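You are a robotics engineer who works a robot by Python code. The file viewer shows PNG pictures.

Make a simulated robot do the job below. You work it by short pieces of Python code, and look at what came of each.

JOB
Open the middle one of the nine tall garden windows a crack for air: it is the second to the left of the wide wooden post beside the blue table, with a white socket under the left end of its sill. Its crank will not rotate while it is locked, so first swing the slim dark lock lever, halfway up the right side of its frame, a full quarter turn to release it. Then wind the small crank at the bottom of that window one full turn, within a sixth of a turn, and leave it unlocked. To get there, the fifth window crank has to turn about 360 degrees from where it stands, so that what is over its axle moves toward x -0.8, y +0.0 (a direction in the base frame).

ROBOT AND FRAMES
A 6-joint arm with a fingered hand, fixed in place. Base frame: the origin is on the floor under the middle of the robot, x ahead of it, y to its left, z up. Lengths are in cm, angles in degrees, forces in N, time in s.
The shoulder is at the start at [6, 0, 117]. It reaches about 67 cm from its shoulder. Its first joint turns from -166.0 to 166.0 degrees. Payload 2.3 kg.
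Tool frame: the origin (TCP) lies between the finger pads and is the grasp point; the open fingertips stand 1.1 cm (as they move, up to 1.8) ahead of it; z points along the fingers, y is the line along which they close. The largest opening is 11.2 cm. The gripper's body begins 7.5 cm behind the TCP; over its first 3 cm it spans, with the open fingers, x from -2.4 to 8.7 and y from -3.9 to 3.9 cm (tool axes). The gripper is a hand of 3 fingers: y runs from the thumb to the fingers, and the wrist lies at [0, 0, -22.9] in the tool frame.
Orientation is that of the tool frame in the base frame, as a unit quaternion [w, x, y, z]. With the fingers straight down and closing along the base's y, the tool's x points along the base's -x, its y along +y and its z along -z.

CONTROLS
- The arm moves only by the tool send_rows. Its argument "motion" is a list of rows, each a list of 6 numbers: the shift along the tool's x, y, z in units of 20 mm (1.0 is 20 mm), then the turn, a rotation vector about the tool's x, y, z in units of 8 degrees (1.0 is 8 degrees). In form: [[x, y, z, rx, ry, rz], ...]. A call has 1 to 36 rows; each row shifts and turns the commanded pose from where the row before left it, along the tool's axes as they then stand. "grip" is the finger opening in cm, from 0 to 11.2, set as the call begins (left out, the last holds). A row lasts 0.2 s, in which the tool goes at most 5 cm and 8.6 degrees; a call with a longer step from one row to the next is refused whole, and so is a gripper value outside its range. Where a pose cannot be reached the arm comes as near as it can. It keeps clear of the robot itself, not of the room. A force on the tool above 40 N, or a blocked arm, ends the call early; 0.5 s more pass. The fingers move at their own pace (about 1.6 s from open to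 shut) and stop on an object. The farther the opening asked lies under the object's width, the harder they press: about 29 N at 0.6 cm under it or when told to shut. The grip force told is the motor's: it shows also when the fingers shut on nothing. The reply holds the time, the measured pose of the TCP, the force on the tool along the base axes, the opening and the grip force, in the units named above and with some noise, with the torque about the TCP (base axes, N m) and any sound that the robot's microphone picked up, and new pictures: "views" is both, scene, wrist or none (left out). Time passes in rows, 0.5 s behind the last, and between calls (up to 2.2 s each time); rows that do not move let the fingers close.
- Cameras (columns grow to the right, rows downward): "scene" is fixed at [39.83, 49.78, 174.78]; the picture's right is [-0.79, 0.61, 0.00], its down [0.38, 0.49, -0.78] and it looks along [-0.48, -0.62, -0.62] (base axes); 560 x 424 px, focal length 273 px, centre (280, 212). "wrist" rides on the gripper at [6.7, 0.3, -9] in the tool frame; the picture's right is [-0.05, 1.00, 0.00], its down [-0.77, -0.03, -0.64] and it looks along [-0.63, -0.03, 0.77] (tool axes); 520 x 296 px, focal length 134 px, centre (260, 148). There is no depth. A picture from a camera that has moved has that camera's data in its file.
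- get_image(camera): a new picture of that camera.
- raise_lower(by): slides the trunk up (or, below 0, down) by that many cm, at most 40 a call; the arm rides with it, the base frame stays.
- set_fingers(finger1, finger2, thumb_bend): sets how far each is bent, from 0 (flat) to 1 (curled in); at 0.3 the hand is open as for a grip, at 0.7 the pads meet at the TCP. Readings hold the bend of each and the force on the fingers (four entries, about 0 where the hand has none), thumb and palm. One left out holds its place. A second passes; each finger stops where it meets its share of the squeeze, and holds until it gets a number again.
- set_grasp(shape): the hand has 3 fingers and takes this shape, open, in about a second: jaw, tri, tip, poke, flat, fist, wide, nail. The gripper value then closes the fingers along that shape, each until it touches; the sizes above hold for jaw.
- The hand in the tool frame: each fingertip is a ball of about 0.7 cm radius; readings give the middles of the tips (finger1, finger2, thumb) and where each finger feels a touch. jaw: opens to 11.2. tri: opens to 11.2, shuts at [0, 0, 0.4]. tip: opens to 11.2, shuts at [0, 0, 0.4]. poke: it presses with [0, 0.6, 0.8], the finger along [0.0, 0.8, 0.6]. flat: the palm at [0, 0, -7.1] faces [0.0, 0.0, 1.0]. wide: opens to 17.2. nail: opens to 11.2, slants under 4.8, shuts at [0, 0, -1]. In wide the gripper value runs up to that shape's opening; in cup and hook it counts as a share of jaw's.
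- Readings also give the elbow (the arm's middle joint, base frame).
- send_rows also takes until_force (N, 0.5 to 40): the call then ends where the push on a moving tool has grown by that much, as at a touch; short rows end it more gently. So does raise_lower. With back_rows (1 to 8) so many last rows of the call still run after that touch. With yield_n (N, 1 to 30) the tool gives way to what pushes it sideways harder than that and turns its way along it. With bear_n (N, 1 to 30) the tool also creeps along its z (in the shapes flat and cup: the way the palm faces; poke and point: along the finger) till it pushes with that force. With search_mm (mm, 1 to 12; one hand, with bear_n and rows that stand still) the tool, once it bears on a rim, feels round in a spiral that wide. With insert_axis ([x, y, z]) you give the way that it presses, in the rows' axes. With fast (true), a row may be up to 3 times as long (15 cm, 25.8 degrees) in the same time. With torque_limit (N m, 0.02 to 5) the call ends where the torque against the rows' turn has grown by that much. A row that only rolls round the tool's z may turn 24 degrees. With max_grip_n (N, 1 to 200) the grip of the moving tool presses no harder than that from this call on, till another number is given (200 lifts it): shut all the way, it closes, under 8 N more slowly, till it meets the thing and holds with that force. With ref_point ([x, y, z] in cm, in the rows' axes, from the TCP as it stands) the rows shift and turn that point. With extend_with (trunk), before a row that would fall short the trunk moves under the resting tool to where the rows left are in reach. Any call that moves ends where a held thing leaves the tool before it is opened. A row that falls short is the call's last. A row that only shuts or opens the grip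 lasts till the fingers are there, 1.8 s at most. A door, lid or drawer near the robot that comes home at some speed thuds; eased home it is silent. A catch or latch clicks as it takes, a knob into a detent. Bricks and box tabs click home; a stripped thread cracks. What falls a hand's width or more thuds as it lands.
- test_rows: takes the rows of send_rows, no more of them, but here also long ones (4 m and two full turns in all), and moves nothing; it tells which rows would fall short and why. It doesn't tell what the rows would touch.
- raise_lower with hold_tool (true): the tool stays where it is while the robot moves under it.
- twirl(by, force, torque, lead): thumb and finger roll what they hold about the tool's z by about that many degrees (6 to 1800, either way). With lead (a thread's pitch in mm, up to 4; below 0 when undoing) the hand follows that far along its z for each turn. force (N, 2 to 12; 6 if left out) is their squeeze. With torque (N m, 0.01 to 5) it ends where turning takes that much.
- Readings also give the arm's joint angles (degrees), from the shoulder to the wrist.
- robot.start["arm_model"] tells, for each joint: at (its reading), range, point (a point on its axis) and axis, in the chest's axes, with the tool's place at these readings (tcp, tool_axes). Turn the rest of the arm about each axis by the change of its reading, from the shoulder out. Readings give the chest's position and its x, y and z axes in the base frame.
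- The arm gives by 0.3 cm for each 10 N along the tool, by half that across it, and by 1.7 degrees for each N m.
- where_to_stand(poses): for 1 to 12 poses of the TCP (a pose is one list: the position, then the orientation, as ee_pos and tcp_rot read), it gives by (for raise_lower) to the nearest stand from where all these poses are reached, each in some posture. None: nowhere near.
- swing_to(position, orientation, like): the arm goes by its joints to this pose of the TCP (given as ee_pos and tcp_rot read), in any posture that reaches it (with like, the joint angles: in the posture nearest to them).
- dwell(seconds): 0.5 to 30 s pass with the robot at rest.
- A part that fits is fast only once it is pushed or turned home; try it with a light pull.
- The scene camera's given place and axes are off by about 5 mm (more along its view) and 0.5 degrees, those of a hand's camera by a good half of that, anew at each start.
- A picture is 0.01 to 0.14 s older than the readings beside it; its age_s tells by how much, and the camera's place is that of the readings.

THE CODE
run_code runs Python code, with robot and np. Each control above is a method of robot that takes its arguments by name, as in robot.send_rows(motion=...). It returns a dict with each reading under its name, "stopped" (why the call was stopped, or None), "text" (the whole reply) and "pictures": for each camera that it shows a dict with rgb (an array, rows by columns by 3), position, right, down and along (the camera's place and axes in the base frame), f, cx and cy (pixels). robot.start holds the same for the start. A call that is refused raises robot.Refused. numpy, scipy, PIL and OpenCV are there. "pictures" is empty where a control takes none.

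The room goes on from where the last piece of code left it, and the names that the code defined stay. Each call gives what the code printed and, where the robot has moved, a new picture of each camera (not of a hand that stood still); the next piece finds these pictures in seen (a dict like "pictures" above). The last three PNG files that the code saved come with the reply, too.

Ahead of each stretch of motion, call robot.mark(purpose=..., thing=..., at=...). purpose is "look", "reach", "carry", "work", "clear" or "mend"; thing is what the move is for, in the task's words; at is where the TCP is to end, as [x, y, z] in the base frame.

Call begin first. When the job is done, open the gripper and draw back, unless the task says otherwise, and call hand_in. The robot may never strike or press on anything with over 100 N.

Request:
begin()

```text
The code runs in /workdir/runs/start0.
clock: 0.0
ee_pos: [14.33, -18.71, 127.69]
tcp_rot: [0.001, 0.0, 1.0, 0.0]
wrist_force: [-1.7, 0.4, 0.0]
ft_torque: [0.01, -0.02, 0.02]
opening: 11.2
finger_force: 0.1
shape: jaw
bend: [0.3, 0.3, 0.3]
finger forces: [0.0, 0.0, 0.0, 0.0, 0.0, 0.0]
fingertips: [[1.03, 6.2, 0.47], [-1.01, 6.17, 0.5], [-0.01, -6.31, 0.38]]
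joint angles: [65.9, -2.2, 0.0, 70.6, -58.2, 145.5, 145.8]
elbow: [6.58, -2.05, 140.08]
trunk travel left (down, up): [-52.5, 6.5]
chest position: [0.03, 0.05, 117.01]
chest axes: [[1.0, 0.0004, 0.0011], [-0.0004, 1.0, -0.0007], [-0.0011, 0.0007, 1.0]]
at 0 s; pictures: scene, wrist
```

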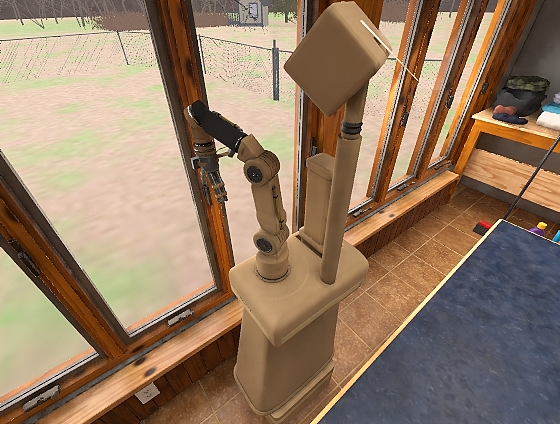

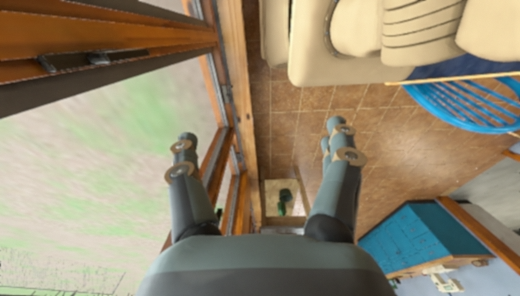

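```python
import numpy as np, json
from PIL import Image
s=robot.start
for k,v in s.items():
    if k not in('pictures','text'): print(k,v)
for c,p in s['pictures'].items():
    print(c,{k:v for k,v in p.items() if k!='rgb'})
    im=Image.fromarray(p['rgb']); im.resize((im.width*3,im.height*3),Image.LANCZOS).save(f'{c}0.png')
```

```text
stopped None
clock 0.0
ee_pos [14.33, -18.71, 127.69]
tcp_rot [0.001, 0.0, 1.0, 0.0]
wrist_force [-1.7, 0.4, 0.0]
ft_torque [0.01, -0.02, 0.02]
opening 11.2
finger_force 0.1
shape jaw
bend [0.3, 0.3, 0.3]
finger forces [0.0, 0.0, 0.0, 0.0, 0.0, 0.0]
fingertips [[1.03, 6.2, 0.47], [-1.01, 6.17, 0.5], [-0.01, -6.31, 0.38]]
joint angles [65.9, -2.2, 0.0, 70.6, -58.2, 145.5, 145.8]
elbow [6.58, -2.05, 140.08]
trunk travel left (down, up) [-52.5, 6.5]
chest position [0.03, 0.05, 117.01]
chest axes [[1.0, 0.0004, 0.0011], [-0.0004, 1.0, -0.0007], [-0.0011, 0.0007, 1.0]]
arm_model {'at': [65.94, -2.24, 0.0, 70.64, -58.19, 145.54, 145.84], 'range': [[-164.0, 164.0], [-84.0, 118.0], [0.0, 0.0], [2.0, 147.0], [-164.0, 164.0], [-164.0, 164.0], [-172.0, 172.0]], 'point': [[6.11, -0.07, -14.12], [6.12, -0.08, 0.0], [6.02, 0.16, 6.86], [7.01, -2.02, 22.98], [9.12, -6.75, 28.25], [14.57, -18.95, 33.53], [14.57, -18.94, 26.53]], 'axis': [[-0.0011, 0.0007, -1.0], [0.9131, 0.4076, -0.0007], [0.0, 0.0, 0.0], [0.9131, 0.4076, -0.0007], [0.3794, -0.8492, 0.3672], [0.7163, -0.4856, -0.5011], [-0.0009, 0.0006, -1.0]], 'slides': [False, False, False, False, False, False, False], 'tcp': [14.55, -18.93, 10.65], 'tool_axes': [[-1.0, -0.0004, 0.0009], [-0.0004, 1.0, 0.0006], [-0.0009, 0.0006, -1.0]]}
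scene {'position': array([ 39.83,  49.78, 174.78]), 'right': array([-0.7886,  0.6149,  0.    ]), 'down': array([ 0.3816,  0.4895, -0.7841]), 'along': array([-0.4821, -0.6183, -0.6207]), 'f': 272.7, 'cx': 280.0, 'cy': 212.0, 'age_s': 0.118}
wrist {'position': array([  7.67, -18.22, 136.63]), 'right': array([ 0.0451,  0.9989, -0.0013]), 'down': array([ 0.7702, -0.0339,  0.6369]), 'along': array([ 0.6362, -0.0296, -0.7709]), 'f': 133.6, 'cx': 260.0, 'cy': 148.0, 'age_s': 0.124}
at 0 s; pictures: scene0.png, wrist0.png
```

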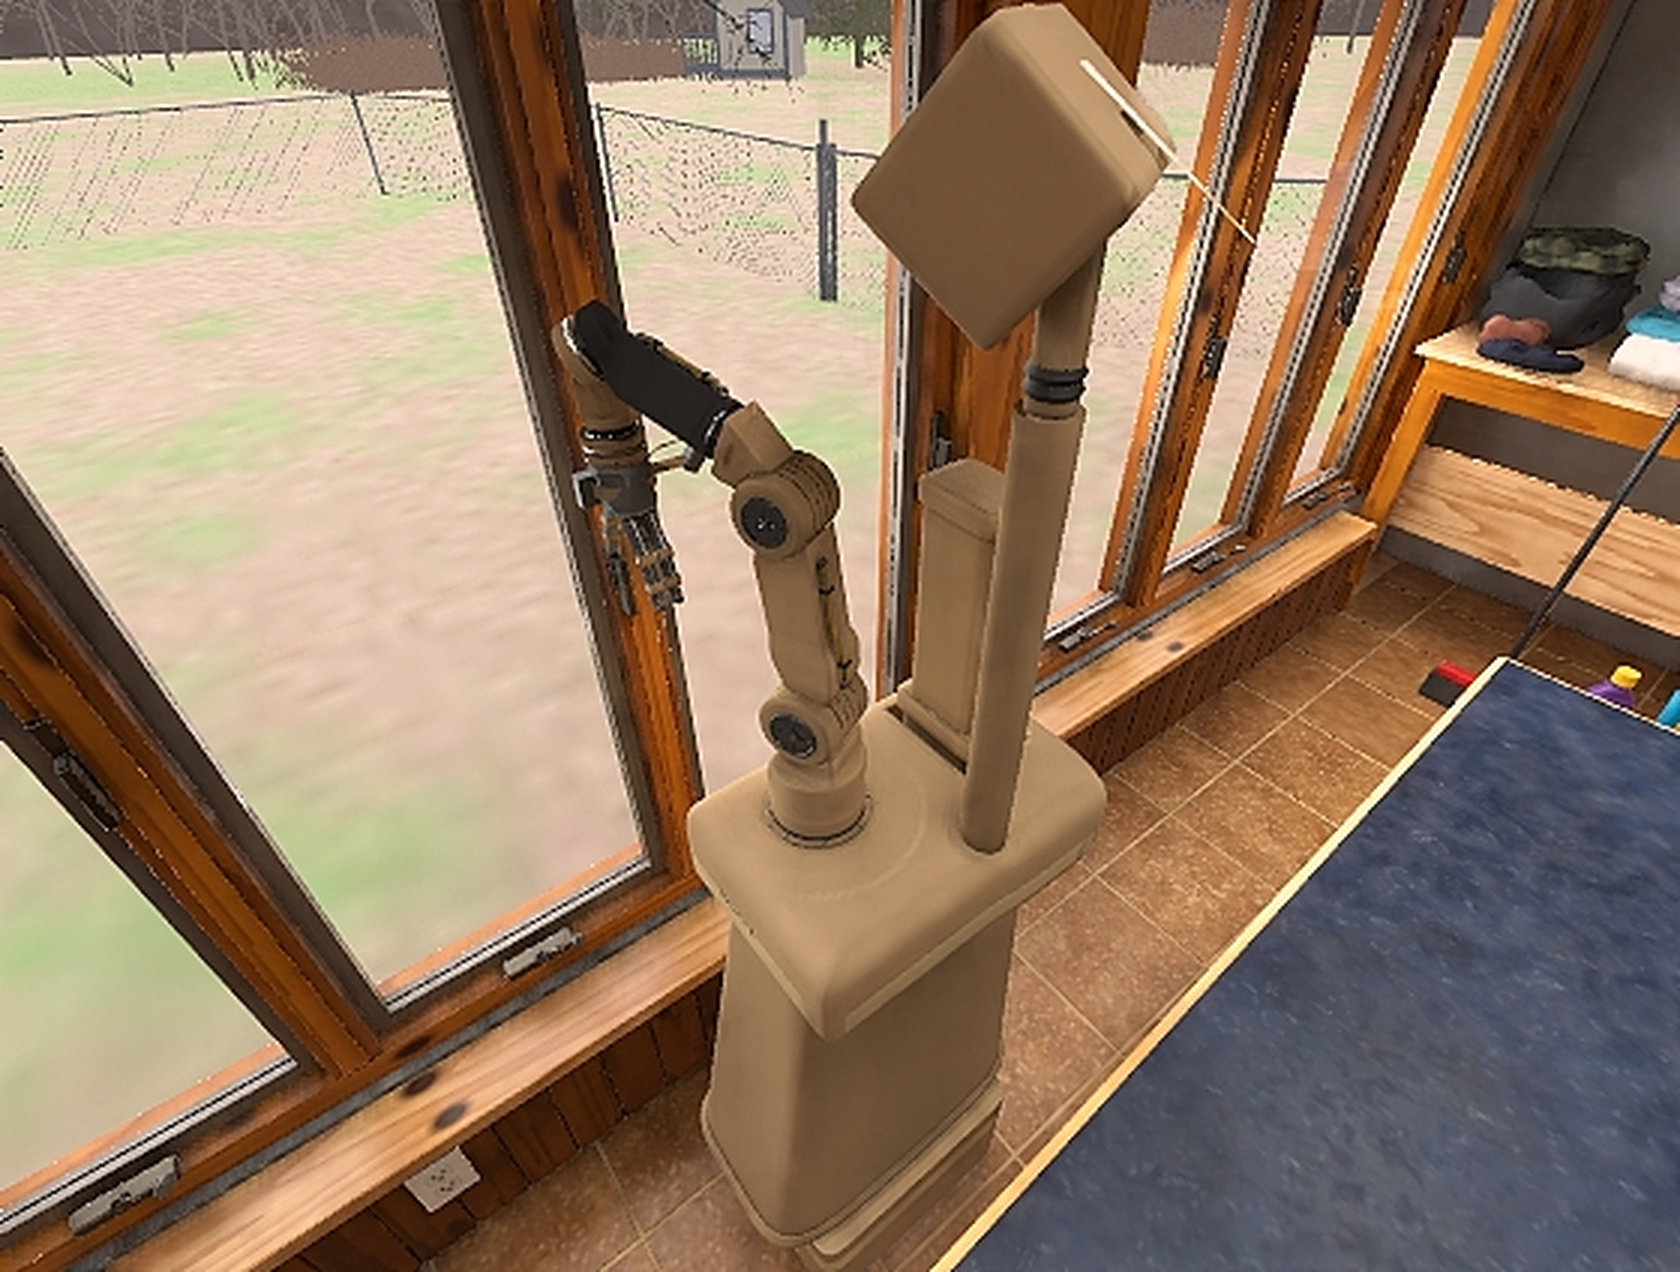

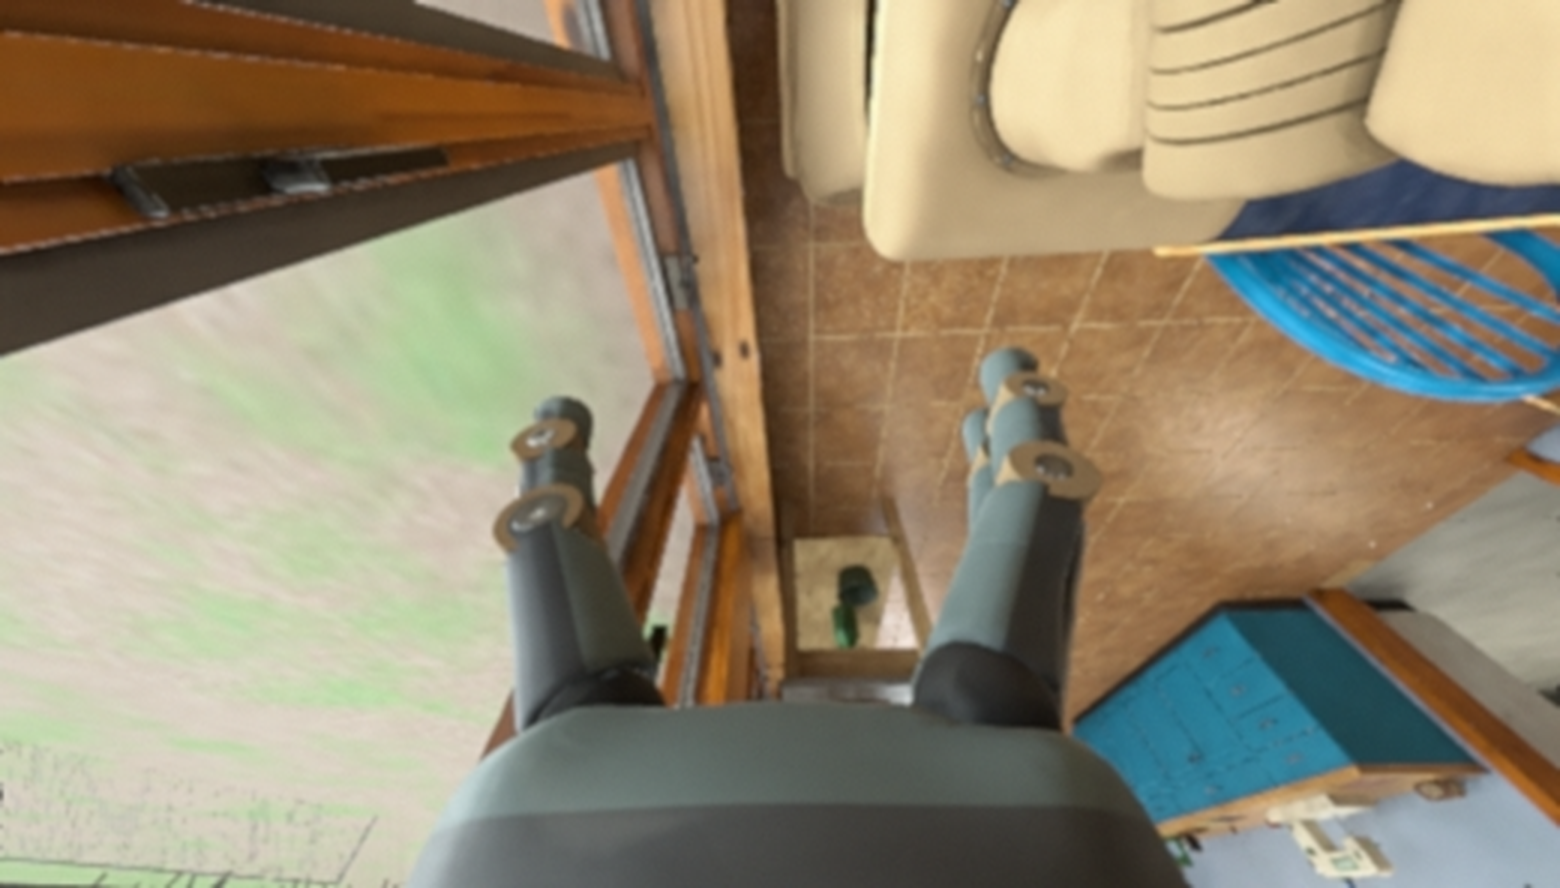

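```python
from scipy.spatial.transform import Rotation as R
def crop(p,box,sc,name,grid=None):
    from PIL import ImageDraw
    im=Image.fromarray(p['rgb']).crop(box); im=im.resize((im.width*sc,im.height*sc),Image.BICUBIC)
    if grid:
        d=ImageDraw.Draw(im)
        for x in range((box[0]//grid+1)*grid,box[2],grid):
            X=(x-box[0]+.5)*sc; d.line([(X,0),(X,10)],fill=(255,255,0)); d.text((X+2,10),str(x),fill=(255,255,0))
        for y in range((box[1]//grid+1)*grid,box[3],grid):
            Y=(y-box[1]+.5)*sc; d.line([(0,Y),(10,Y)],fill=(255,255,0)); d.text((12,Y-4),str(y),fill=(255,255,0))
    im.save(name)
def ray(p,u,v):
    d=np.array(p['along'])+np.array(p['right'])*(u-p['cx'])/p['f']+np.array(p['down'])*(v-p['cy'])/p['f']
    return np.array(p['position'],float),d/np.linalg.norm(d)
def tri(*obs):
    A=np.zeros((3,3));b=np.zeros(3);rs=[]
    for p,u,v in obs:
        o,d=ray(p,u,v);M=np.eye(3)-np.outer(d,d);A+=M;b+=M@o;rs.append((o,M))
    X=np.linalg.solve(A,b)
    return X.round(2),[round(float(np.linalg.norm(M@(X-o))),2) for o,M in rs]
def proj(p,X):
    d=np.array(X,float)-p['position'];z=d@p['along']
    return np.array([p['cx']+p['f']*(d@p['right'])/z,p['cy']+p['f']*(d@p['down'])/z])
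def hit(p,u,v,ax,val):
    o,d=ray(p,u,v);return (o+d*(val-o[ax])/d[ax]).round(2)
S0=s['pictures']['scene'];W0=s['pictures']['wrist']
crop(S0,(150,290,220,345),14,'a.png',10)
crop(S0,(175,140,245,220),12,'b.png',10)
crop(W0,(20,20,260,130),6,'c.png',10)
```

```text
at 0 s; pictures: a.png, b.png, c.png
```

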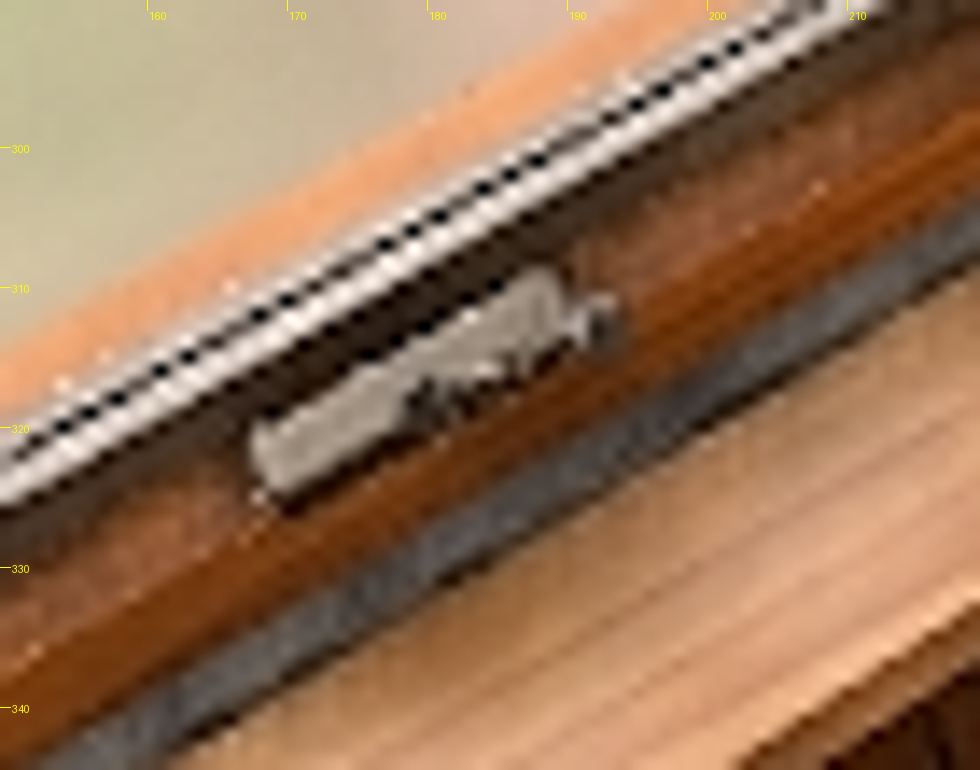

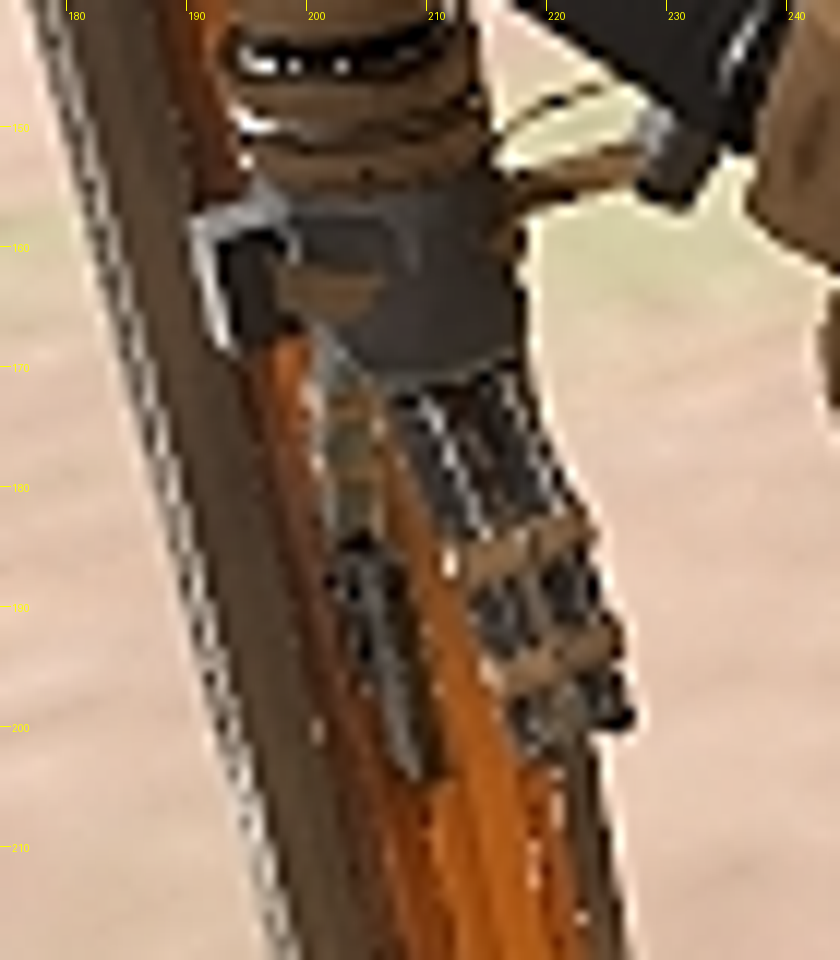

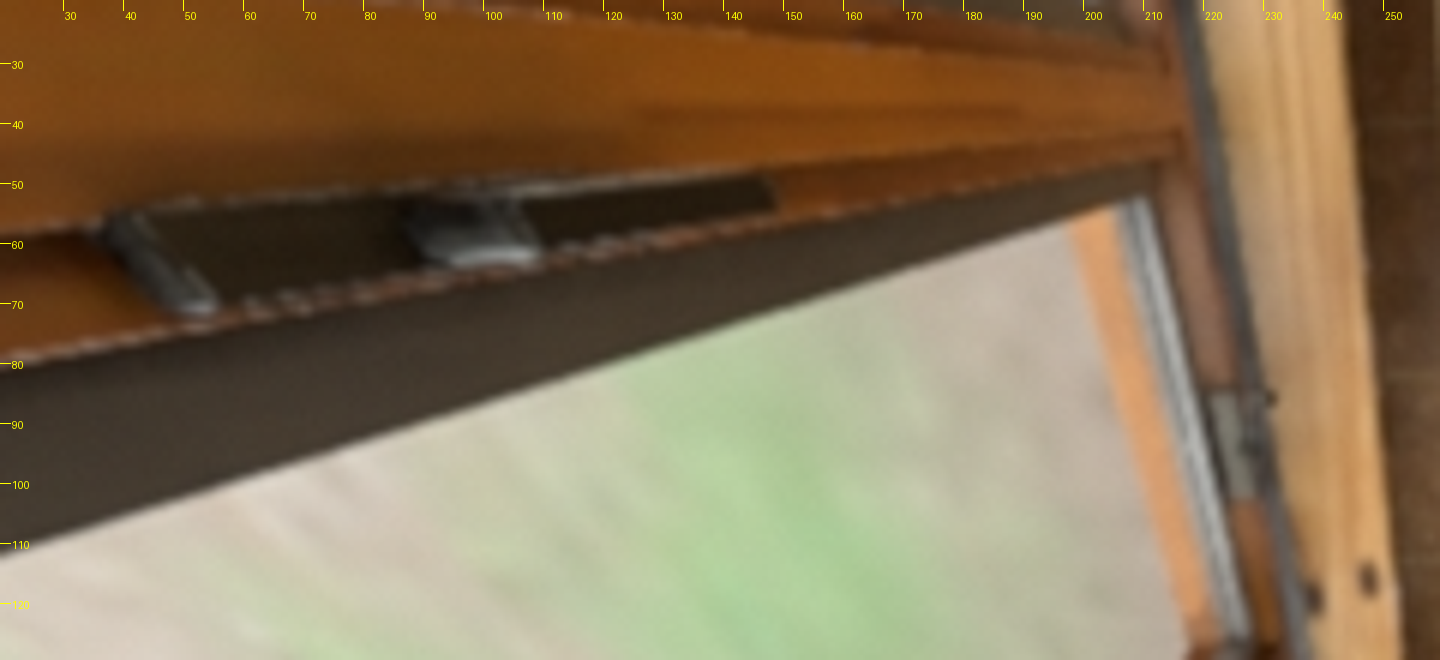

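```python
print('knob',tri((S0,192.3,312.5),(W0,231,86)))
print('housing back R',tri((S0,188,308.5),(W0,221,84.5)))
print('housing back L',tri((S0,167.5,320.5),(W0,224.5,102.5)))
print('knot',tri((S0,150.5,371.5),(W0,247.5,116)),tri((S0,139.5,361),(W0,238.5,119)))
print('hub',tri((S0,204.5,186),(W0,98,58)))
print('plate bottom',tri((S0,210,204),(W0,148,52)))
print('glass corner',tri((S0,214.5,284),(W0,205,54)))
print('mullion base',tri((S0,229,293),(W0,216.5,41)))
crop(S0,(0,220,70,300),12,'a.png',10)
crop(S0,(10,370,80,424),14,'b.png',10)
crop(S0,(290,70,500,230),6,'c.png',10)
```

```text
knob (array([ 28.43, -36.08,  52.52]), [0.55, 0.55])
housing back R (array([ 28.68, -43.32,  47.18]), [0.49, 0.49])
housing back L (array([ 39.67, -43.26,  47.57]), [0.75, 0.75])
knot (array([ 55.04, -30.11,  37.59]), [0.7, 0.7]) (array([ 57.49, -37.82,  37.76]), [0.45, 0.45])
hub (array([  8.63, -37.1 , 118.02]), [0.03, 0.03])
plate bottom (array([  8.44, -36.27, 109.97]), [0.29, 0.29])
glass corner (array([ 11.96, -46.91,  50.35]), [1.32, 1.32])
mullion base (array([  6.91, -41.29,  43.7 ]), [1.3, 1.3])
at 0 s; pictures: a.png, b.png, c.png
```

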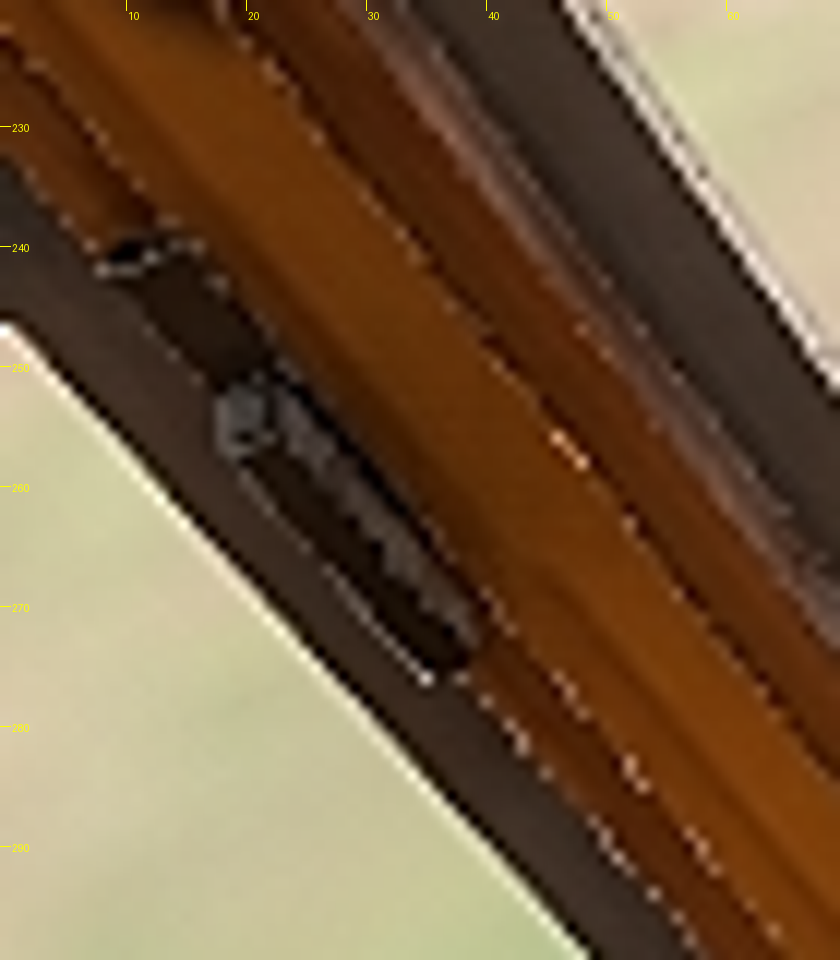

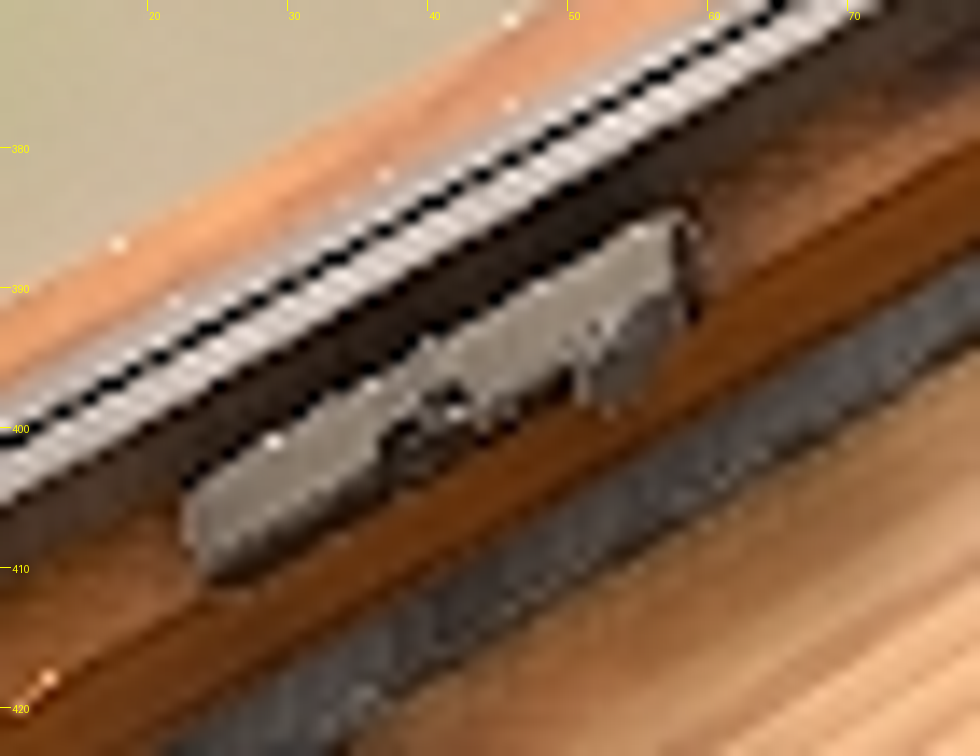

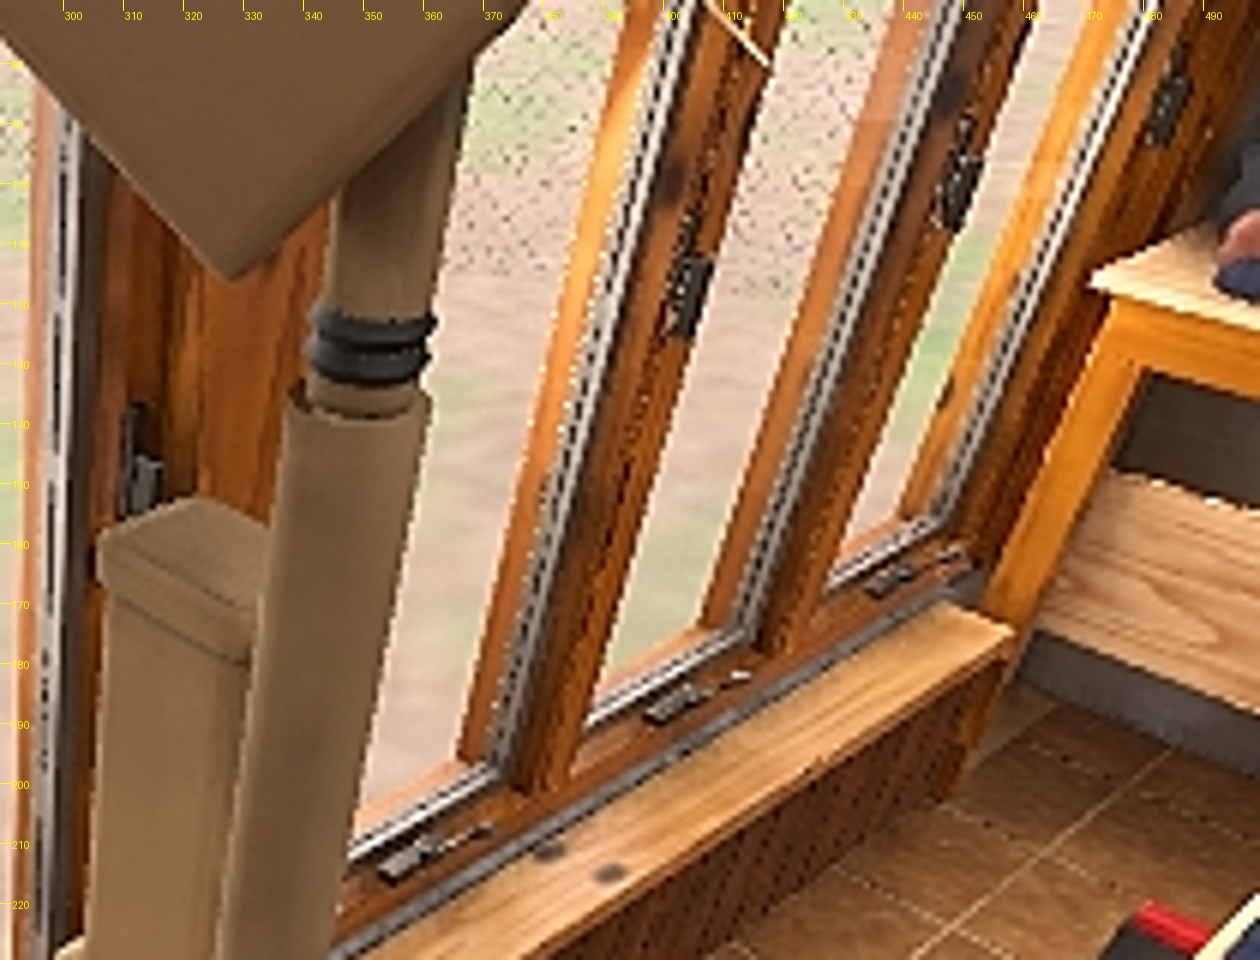

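```python
def avg(cam,n=6):
    ps=[robot.get_image(camera=cam)['pictures'][cam] for _ in range(n)]
    p=dict(ps[-1]);p['rgb']=np.mean([q['rgb'].astype(float) for q in ps],0).round().astype(np.uint8)
    for k in('position','right','down','along'): p[k]=np.mean([q[k] for q in ps],0)
    return p
def bright(p,g=0.6):
    q=dict(p);q['rgb']=(255*(p['rgb']/255.)**g).astype(np.uint8);return q
S0=avg('scene');W0=avg('wrist')
print({k:v for k,v in W0.items() if k!='rgb'})
crop(bright(W0),(25,35,165,90),11,'a.png',10)
crop(bright(S0),(190,165,225,215),20,'b.png',5)
crop(bright(S0),(0,230,50,285),18,'c.png',5)
def hdir(p,u,v):
    o,d=ray(p,u,v);return o[:2],d[:2]/np.linalg.norm(d[:2])
for nm,uv in dict(mull_edgeP=(30,57),mull_edgeP2=(180,44),plateP=(60,71),plateP2=(140,56),stopP=(25,78),glass=(25,110),mull_edgeM=(100,23),hubP=(100,63),hubtipA=(108,61),hubtipB=(104,53),lever=(130,50)).items():
    o,d=hdir(W0,*uv);print(nm,[ (o+d*(y-o[1])/d[1]).round(2) for y in(-35,-37,-39)],hit(W0,*uv,1,-37))
```

```text
{'position': array([  7.67, -18.22, 136.63]), 'right': array([ 0.0451,  0.9989, -0.0013]), 'down': array([ 0.7702, -0.0339,  0.6369]), 'along': array([ 0.6362, -0.0296, -0.7709]), 'f': 133.6, 'cx': 260.0, 'cy': 148.0, 'age_s': 0.124}
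mull_edgeP [array([  8., -35.]), array([  8.04, -37.  ]), array([  8.08, -39.  ])] [  8.04 -37.   123.55]
mull_edgeP2 [array([  7.94, -35.  ]), array([  7.97, -37.  ]), array([  8., -39.])] [  7.97 -37.    97.1 ]
plateP [array([  9.06, -35.  ]), array([  9.23, -37.  ]), array([  9.39, -39.  ])] [  9.23 -37.   122.46]
plateP2 [array([  8.88, -35.  ]), array([  9.03, -37.  ]), array([  9.17, -39.  ])] [  9.03 -37.   111.51]
stopP [array([  9.12, -35.  ]), array([  9.3, -37. ]), array([  9.47, -39.  ])] [  9.3  -37.   124.93]
glass [array([ 10.86, -35.  ]), array([ 11.24, -37.  ]), array([ 11.62, -39.  ])] [ 11.24 -37.   126.59]
mull_edgeM [array([  5.72, -35.  ]), array([  5.49, -37.  ]), array([  5.26, -39.  ])] [  5.49 -37.   115.16]
hubP [array([  8.95, -35.  ]), array([  9.11, -37.  ]), array([  9.26, -39.  ])] [  9.11 -37.   118.31]
hubtipA [array([  8.89, -35.  ]), array([  9.04, -37.  ]), array([  9.18, -39.  ])] [  9.04 -37.   117.19]
hubtipB [array([  8.18, -35.  ]), array([  8.24, -37.  ]), array([  8.31, -39.  ])] [  8.24 -37.   117.04]
lever [array([  8.14, -35.  ]), array([  8.2, -37. ]), array([  8.25, -39.  ])] [  8.2  -37.   112.85]
at 0 s; pictures: a.png, b.png, c.png
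```

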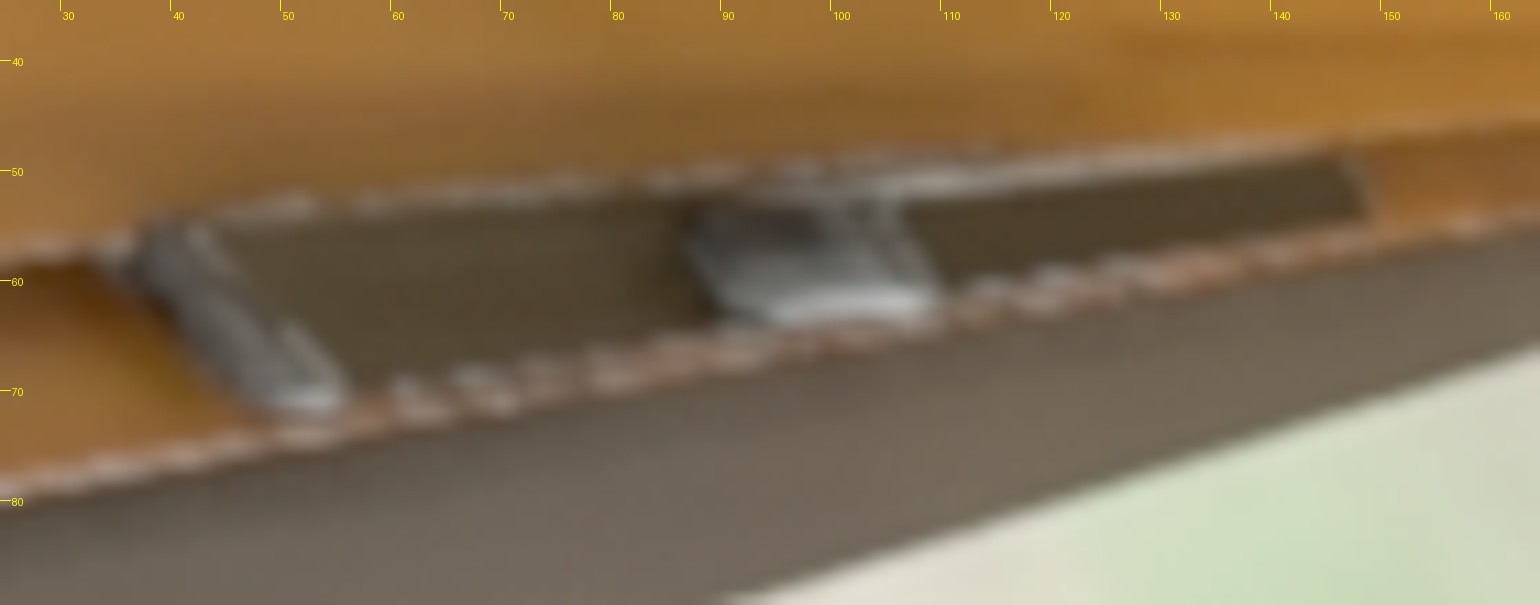

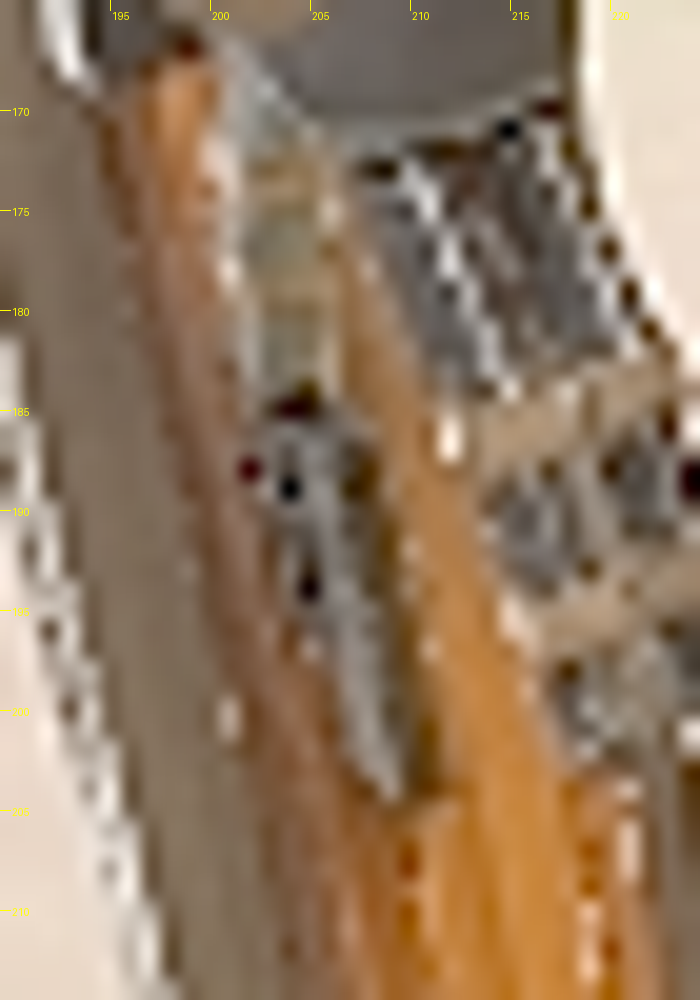

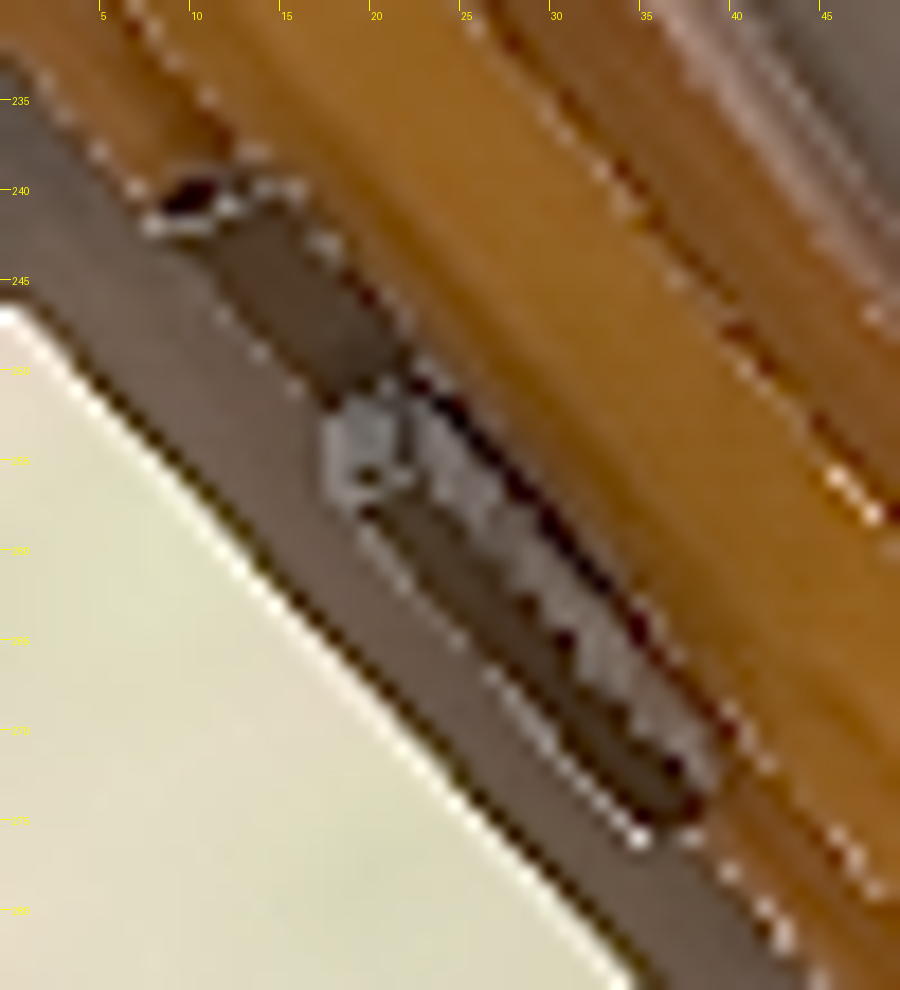

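```python
from scipy.optimize import least_squares
AM=s['arm_model'];IDX=[0,1,3,4,5,6]
AT=np.array(AM['at']);PT=np.array(AM['point']);AX=np.array(AM['axis']);RG=np.array(AM['range'])
TCP0=np.array(AM['tcp']);TA0=np.array(AM['tool_axes']).T
def fk(q,cz=117.0,full=False):
    Rm=np.eye(3);t=np.zeros(3);pts=[]
    for k,i in enumerate(IDX):
        pts.append(Rm@PT[i]+t+[0,0,cz])
        a=AX[i]/np.linalg.norm(AX[i]);Ri=R.from_rotvec(a*np.radians(q[k]-AT[i])).as_matrix()
        t=t+Rm@(PT[i]-Ri@PT[i]);Rm=Rm@Ri
    p=Rm@TCP0+t+[0,0,cz]
    return (p,Rm@TA0,pts) if full else (p,Rm@TA0)
def ik(p,Rm,q0,cz=117.0):
    def f(q):
        pp,RR=fk(q,cz);return np.r_[pp-p,20*R.from_matrix(RR@Rm.T).as_rotvec()]
    lo,hi=RG[IDX,0],RG[IDX,1]
    r=least_squares(f,np.clip(q0,lo+.01,hi-.01),bounds=(lo,hi));return r.x,np.linalg.norm(r.fun)
def q2R(q): return R.from_quat([q[1],q[2],q[3],q[0]]).as_matrix()
def R2q(M):
    q=R.from_matrix(M).as_quat();return [float(q[3]),float(q[0]),float(q[1]),float(q[2])]
def frame(z,x):
    z=np.array(z,float);z/=np.linalg.norm(z);x=np.array(x,float);x-=z*(x@z);x/=np.linalg.norm(x);return np.c_[x,np.cross(z,x),z]
def allik(p,Rm,cz,n=25):
    rng=np.random.default_rng(0);out=[]
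    for _ in range(n):
        q,e=ik(p,Rm,rng.uniform(RG[IDX,0],RG[IDX,1]),cz)
        if e<.05 and not any(np.abs(q-o).max()<2 for o in out): out.append(q)
    return out
np.set_printoptions(suppress=True,linewidth=170,precision=2)
def pitchR(pd,up=1):  # pd: degrees below horizontal, fingers toward -y
    a=np.radians(pd);return frame([0,-np.cos(a),-np.sin(a)],np.array([0,-np.sin(a),np.cos(a)])*up)
hub=np.array([8.6,-37,117.5])
for cz in(117,107,97,87):
  for up in(1,):
    for pd,ang in((-30,0),(-15,0),(0,0),(20,0),(20,45),(30,90),(45,90),(60,90)):
        p=hub+6*np.array([0,np.sin(np.radians(ang)),-np.cos(np.radians(ang))])
        print(cz,up,pd,ang,[q.round(0).tolist() for q in allik(p,pitchR(pd,up),cz,12)])
```

```text
117 1 -30 0 []
117 1 -15 0 []
117 1 0 0 []
117 1 20 0 []
117 1 20 45 []
117 1 30 90 []
117 1 45 90 [[80.0, -22.0, 135.0, -24.0, 26.0, 106.0]]
117 1 60 90 [[83.0, -11.0, 117.0, -19.0, 52.0, 86.0]]
107 1 -30 0 []
107 1 -15 0 []
107 1 0 0 []
107 1 20 0 [[81.0, -15.0, 143.0, 32.0, -22.0, 74.0], [81.0, -15.0, 143.0, -159.0, 23.0, -118.0]]
107 1 20 45 []
107 1 30 90 [[77.0, -33.0, 128.0, -32.0, 32.0, 110.0], [77.0, -33.0, 128.0, 164.0, -32.0, -54.0]]
107 1 45 90 [[81.0, -22.0, 109.0, -24.0, 58.0, 87.0]]
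107 1 60 90 [[83.0, -9.0, 87.0, -29.0, 85.0, 73.0], [83.0, -9.0, 87.0, -159.0, -85.0, -58.0]]
97 1 -30 0 []
97 1 -15 0 []
97 1 0 0 [[80.0, -21.0, 141.0, 29.0, -36.0, 83.0]]
97 1 20 0 [[81.0, -22.0, 120.0, -40.0, 17.0, 124.0], [81.0, -22.0, 120.0, 149.0, -17.0, -48.0]]
97 1 20 45 [[78.0, -32.0, 122.0, -37.0, 27.0, 115.0], [78.0, -32.0, 122.0, 157.0, -27.0, -51.0]]
97 1 30 90 [[78.0, -26.0, 96.0, -30.0, 60.0, 89.0]]
97 1 45 90 [[81.0, -11.0, 69.0, -34.0, 92.0, 71.0], [81.0, -11.0, 69.0, -159.0, -92.0, -54.0]]
97 1 60 90 []
87 1 -30 0 [[82.0, -11.0, 137.0, 30.0, -78.0, 105.0]]
87 1 -15 0 [[81.0, -23.0, 131.0, 27.0, -40.0, 84.0]]
87 1 0 0 [[80.0, -25.0, 116.0, 85.0, -12.0, 11.0]]
87 1 20 0 [[81.0, -16.0, 88.0, -25.0, 46.0, 92.0]]
87 1 20 45 [[78.0, -23.0, 88.0, -31.0, 55.0, 91.0]]
87 1 30 90 [[78.0, -4.0, 39.0, -43.0, 103.0, 65.0], [78.0, -4.0, 40.0, -159.0, -102.0, -51.0]]
87 1 45 90 []
87 1 60 90 []
at 0 s; pictures: none, as the robot has not moved
```

```python
from scipy.spatial.transform import Slerp
last=s
def pose(r=None):
    r=r or last;return np.array(r['ee_pos'],float),q2R(r['tcp_rot'])
def Q(r=None):
    r=r or last;return np.array(r['joint angles'])[IDX]
def to_rows(poses,start=None):
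    p,M=start or pose();rows=[]
    for p2,M2 in poses:
        rows.append(np.r_[M.T@(np.array(p2)-p)/2,np.degrees(R.from_matrix(M.T@M2).as_rotvec())/8].tolist());p,M=np.array(p2),M2
    return rows
def line(p1,M1,n,start=None,ease=True,via=None):
    p0,M0=start or pose();sl=Slerp([0,1],R.from_matrix([M0,M1]));out=[]
    for i in range(1,n+1):
        t=i/n
        if ease: t=0.5*t+0.5*(1-np.cos(np.pi*t))/2
        t=min(t,1)
        p=p0+(np.array(p1)-p0)*t if via is None else (1-t)**2*p0+2*t*(1-t)*np.array(via)+t*t*np.array(p1)
        out.append((p,sl(t).as_matrix()))
    return out
def sim(poses,cz=None,q=None):
    q=Q() if q is None else q;cz=cz or last['chest position'][2]
    for p,M in poses:
        q,e=ik(p,M,q,cz);print(np.round(p,1),q.round(0),round(e,2),'elb',fk(q,cz,True)[2][2].round(0))
    return q
def show(r):
    global last
    last=r
    print({k:r[k] for k in('stopped','clock','ee_pos','tcp_rot','wrist_force','ft_torque','opening','finger_force','joint angles','chest position') if k in r})
    for l in r['text'].split('\n'):
        if any(w in l.lower() for w in('sound','click','heard','touch','thud','short')): print('>>',l)
P=line([9.0,-28.5,130],pitchR(25),18)
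q=sim(P)
print(robot.test_rows(motion=to_rows(P))['text'])
def arc(hub,r,pd0,pd1,a0=0,a1=90,n=9):
    return [(hub+r*np.array([0,np.sin(np.radians(a)),-np.cos(np.radians(a))]),pitchR(pd)) for a,pd in zip(np.linspace(a0,a1,n+1),np.linspace(pd0,pd1,n+1))]
for cz in (100,97):
    print(cz);sim(arc(hub,6,20,55),cz,q)
```

```text
[ 14.2 -19.  127.8] [ 65.  -3.  72. -59. 144. 145.] 0.0 elb [  7.  -2. 140.]
[ 14.  -19.4 127.9] [ 63.  -4.  72. -60. 142. 144.] 0.0 elb [  7.  -1. 140.]
[ 13.7 -19.9 128. ] [ 61.  -4.  73. -61. 139. 144.] 0.0 elb [  7.  -1. 140.]
[ 13.4 -20.4 128.1] [ 58.  -6.  74. -62. 135. 144.] 0.0 elb [  7.  -1. 140.]
[ 13.1 -20.9 128.2] [ 56.  -7.  77. -63. 131. 144.] 0.0 elb [  6.  -0. 140.]
[ 12.8 -21.6 128.4] [ 53.  -9.  80. -64. 126. 144.] 0.0 elb [  6.   0. 140.]
[ 12.4 -22.2 128.5] [ 51. -11.  84. -65. 120. 144.] 0.0 elb [  5.   1. 140.]
[ 12.  -22.9 128.7] [ 48. -14.  89. -66. 114. 144.] 0.0 elb [  4.   2. 140.]
[ 11.7 -23.6 128.8] [ 47. -17.  94. -67. 108. 144.] 0.0 elb [  3.   3. 140.]
[ 11.3 -24.3 129. ] [ 45. -21.  99. -67. 101. 144.] 0.0 elb [  2.   4. 139.]
[ 10.9 -25.  129.2] [ 45. -24. 105. -68.  94. 144.] 0.0 elb [  2.   5. 139.]
[ 10.6 -25.6 129.3] [ 46. -27. 110. -68.  87. 143.] 0.0 elb [  1.   6. 139.]
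[ 10.2 -26.3 129.5] [ 47. -31. 115. -67.  79. 141.] 0.0 elb [ -0.   7. 138.]
[  9.9 -26.8 129.6] [ 50. -34. 119. -65.  71. 139.] 0.0 elb [ -0.   8. 138.]
[  9.6 -27.4 129.7] [ 54. -37. 123. -62.  62. 136.] 0.0 elb [ -0.   9. 137.]
[  9.4 -27.8 129.8] [ 59. -39. 126. -58.  54. 132.] 0.0 elb [  0.  10. 137.]
[  9.2 -28.2 129.9] [ 64. -40. 128. -52.  45. 127.] 0.0 elb [  1.  11. 136.]
[  9.  -28.5 130. ] [ 70. -41. 130. -45.  38. 120.] 0.0 elb [  2.  12. 136.]
would fall short: row 17, 18 (row 17: the arm would meet the robot's body; short by 0.4 cm and 4.0 degrees; the last pose is in reach with the trunk moved by -5.0 cm; with extend_with the robot looks for a place from which the rows are in reach)
fingertips at the last pose, as now bent (base frame): [[2.9, -29.5, 130.7], [2.9, -28.7, 128.9], [15.4, -29.0, 129.8]]
100
[  8.6 -37.  111.5] [ 81. -21. 128. -69.  11. 156.] 0.0 elb [  5.   5. 122.]
[  8.6 -36.  111.6] [ 81. -23. 125. -39.  17. 124.] 0.0 elb [  5.   6. 122.]
[  8.6 -34.9 111.9] [ 80. -24. 121. -29.  26. 109.] 0.0 elb [  5.   6. 122.]
[  8.6 -34.  112.3] [ 80. -24. 116. -25.  36. 100.] 0.0 elb [  5.   6. 122.]
[  8.6 -33.1 112.9] [ 80. -23. 111. -24.  46.  93.] 0.0 elb [  5.   6. 122.]
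[  8.6 -32.4 113.6] [ 80. -22. 104. -25.  56.  88.] 0.0 elb [  5.   6. 122.]
[  8.6 -31.8 114.5] [ 81. -19.  96. -26.  67.  83.] 0.0 elb [  5.   5. 123.]
[  8.6 -31.4 115.4] [ 81. -16.  87. -28.  78.  77.] 0.0 elb [  6.   3. 123.]
[  8.6 -31.1 116.5] [ 82. -11.  77. -32.  90.  72.] 0.0 elb [  6.   1. 123.]
[  8.6 -31.  117.5] [ 82.  -5.  64. -37. 103.  65.] 0.0 elb [  6.  -1. 123.]
97
[  8.6 -37.  111.5] [ 81. -22. 120. -40.  17. 124.] 0.0 elb [  5.   6. 119.]
[  8.6 -36.  111.6] [ 81. -23. 117. -30.  25. 109.] 0.0 elb [  5.   6. 119.]
[  8.6 -34.9 111.9] [ 80. -23. 112. -26.  35. 100.] 0.0 elb [  5.   6. 119.]
[  8.6 -34.  112.3] [ 80. -23. 107. -25.  45.  94.] 0.0 elb [  5.   6. 119.]
[  8.6 -33.1 112.9] [ 80. -21. 101. -25.  55.  88.] 0.0 elb [  5.   5. 119.]
[  8.6 -32.4 113.6] [ 81. -19.  94. -27.  65.  83.] 0.0 elb [  5.   5. 120.]
[  8.6 -31.8 114.5] [ 81. -16.  85. -29.  77.  78.] 0.0 elb [  6.   3. 120.]
[  8.6 -31.4 115.4] [ 81. -11.  74. -32.  89.  72.] 0.0 elb [  6.   1. 120.]
[  8.6 -31.1 116.5] [ 82.  -5.  62. -37. 103.  65.] 0.0 elb [  6.  -1. 120.]
[  8.6 -31.  117.5] [ 82.   4.  43. -46. 122.  54.] 0.0 elb [  7.  -5. 120.]
at 0 s; pictures: scene, wrist
```

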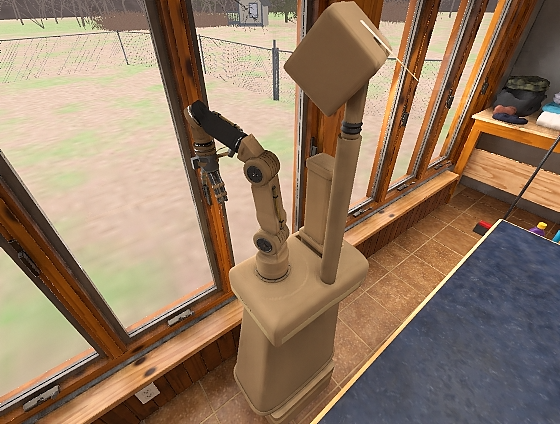

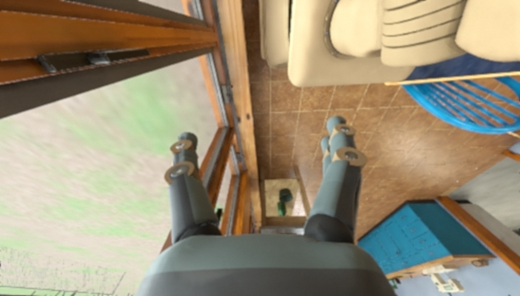

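```python
p,M=pose()
for t in s['fingertips']: print(proj(S0,p+M@np.array(t)),proj(W0,p+M@np.array(t)))
for du,dv in((0,0),(2.5,-2)):
    print(du,dv)
    print(' lever tip',tri((S0,210.5-du,204-dv),(W0,148,52)))
    print(' hub front',tri((S0,207.5-du,186.5-dv),(W0,107,58)))
    print('knob',tri((S0,192.3-du,312.5-dv),(W0,231,86)))
    print('housing back R',tri((S0,188-du,308.5-dv),(W0,221,84.5)))
    print('housing back L',tri((S0,167.5-du,320.5-dv),(W0,224.5,102.5)))
for tgt,pd in(([9,-29.5,131],25),([9,-30,132],25),([9,-29,133],25),([9,-29,131],30),([9,-30,133],20)):
    print(tgt,pd,robot.test_rows(motion=to_rows(line(tgt,pitchR(pd),18)))['text'].split('\n')[0])
```

```text
[221.36 200.8 ] [334.76 124.82]
[215.1  203.34] [327.22 144.71]
[199.76 183.74] [185.57 141.48]
0 0
 lever tip (array([  8.37, -36.12, 110.07]), [0.38, 0.38])
 hub front (array([  8.5 , -34.83, 119.05]), [0.23, 0.23])
knob (array([ 28.43, -36.08,  52.52]), [0.55, 0.55])
housing back R (array([ 28.68, -43.32,  47.18]), [0.49, 0.49])
housing back L (array([ 39.67, -43.26,  47.57]), [0.75, 0.75])
2.5 -2
 lever tip (array([  8.67, -37.75, 108.09]), [0.07, 0.07])
 hub front (array([  8.71, -36.99, 117.  ]), [0.07, 0.07])
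knob (array([ 29.32, -36.8 ,  50.57]), [0.07, 0.07])
housing back R (array([ 29.63, -44.3 ,  44.87]), [0.01, 0.01])
housing back L (array([ 40.78, -44.15,  45.45]), [0.36, 0.36])
[9, -29.5, 131] 25 every row is in reach
[9, -30, 132] 25 every row is in reach
[9, -29, 133] 25 every row is in reach
[9, -29, 131] 30 every row is in reach
[9, -30, 133] 20 every row is in reach
at 0 s; pictures: scene, wrist
```

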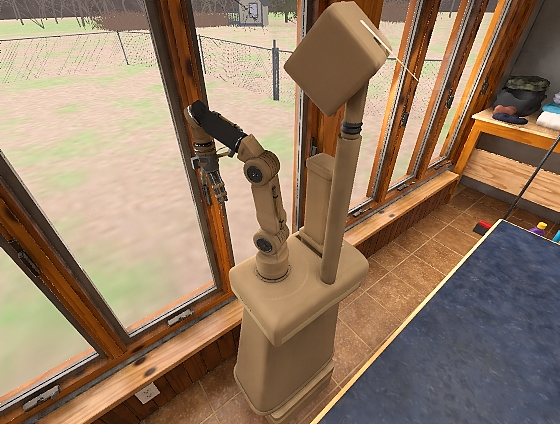

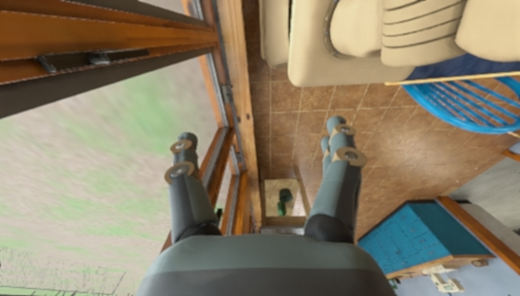

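```python
robot.mark(purpose='reach',thing='lock lever of the middle window',at=[9,-30,131.5])
r=robot.send_rows(motion=to_rows(line([9,-30,131.5],pitchR(25),18)),grip=4.5,views='both');show(r)
print(r['fingertips'])
W1=avg('wrist',4);S1=avg('scene',4)
crop(bright(W1,.7),(180,60,340,240),6,'a.png',10)
crop(bright(S1),(180,150,235,220),14,'b.png',5)
```

```text
{'stopped': None, 'clock': 4.6, 'ee_pos': [9.07, -30.17, 131.6], 'tcp_rot': [0.381, 0.596, -0.596, 0.38], 'wrist_force': [-0.4, 0.0, 0.0], 'ft_torque': [-0.01, 0.0, -0.01], 'opening': 4.43, 'finger_force': 0.1, 'joint angles': [71.6, -35.7, 0.0, 123.4, -41.9, 37.8, 116.0], 'chest position': [0.01, 0.09, 117.01]}
[[1.01, 2.94, 0.41], [-0.97, 2.92, 0.56], [0.0, -3.07, 0.43]]
at 5 s; pictures: scene, wrist, a.png, b.png
```

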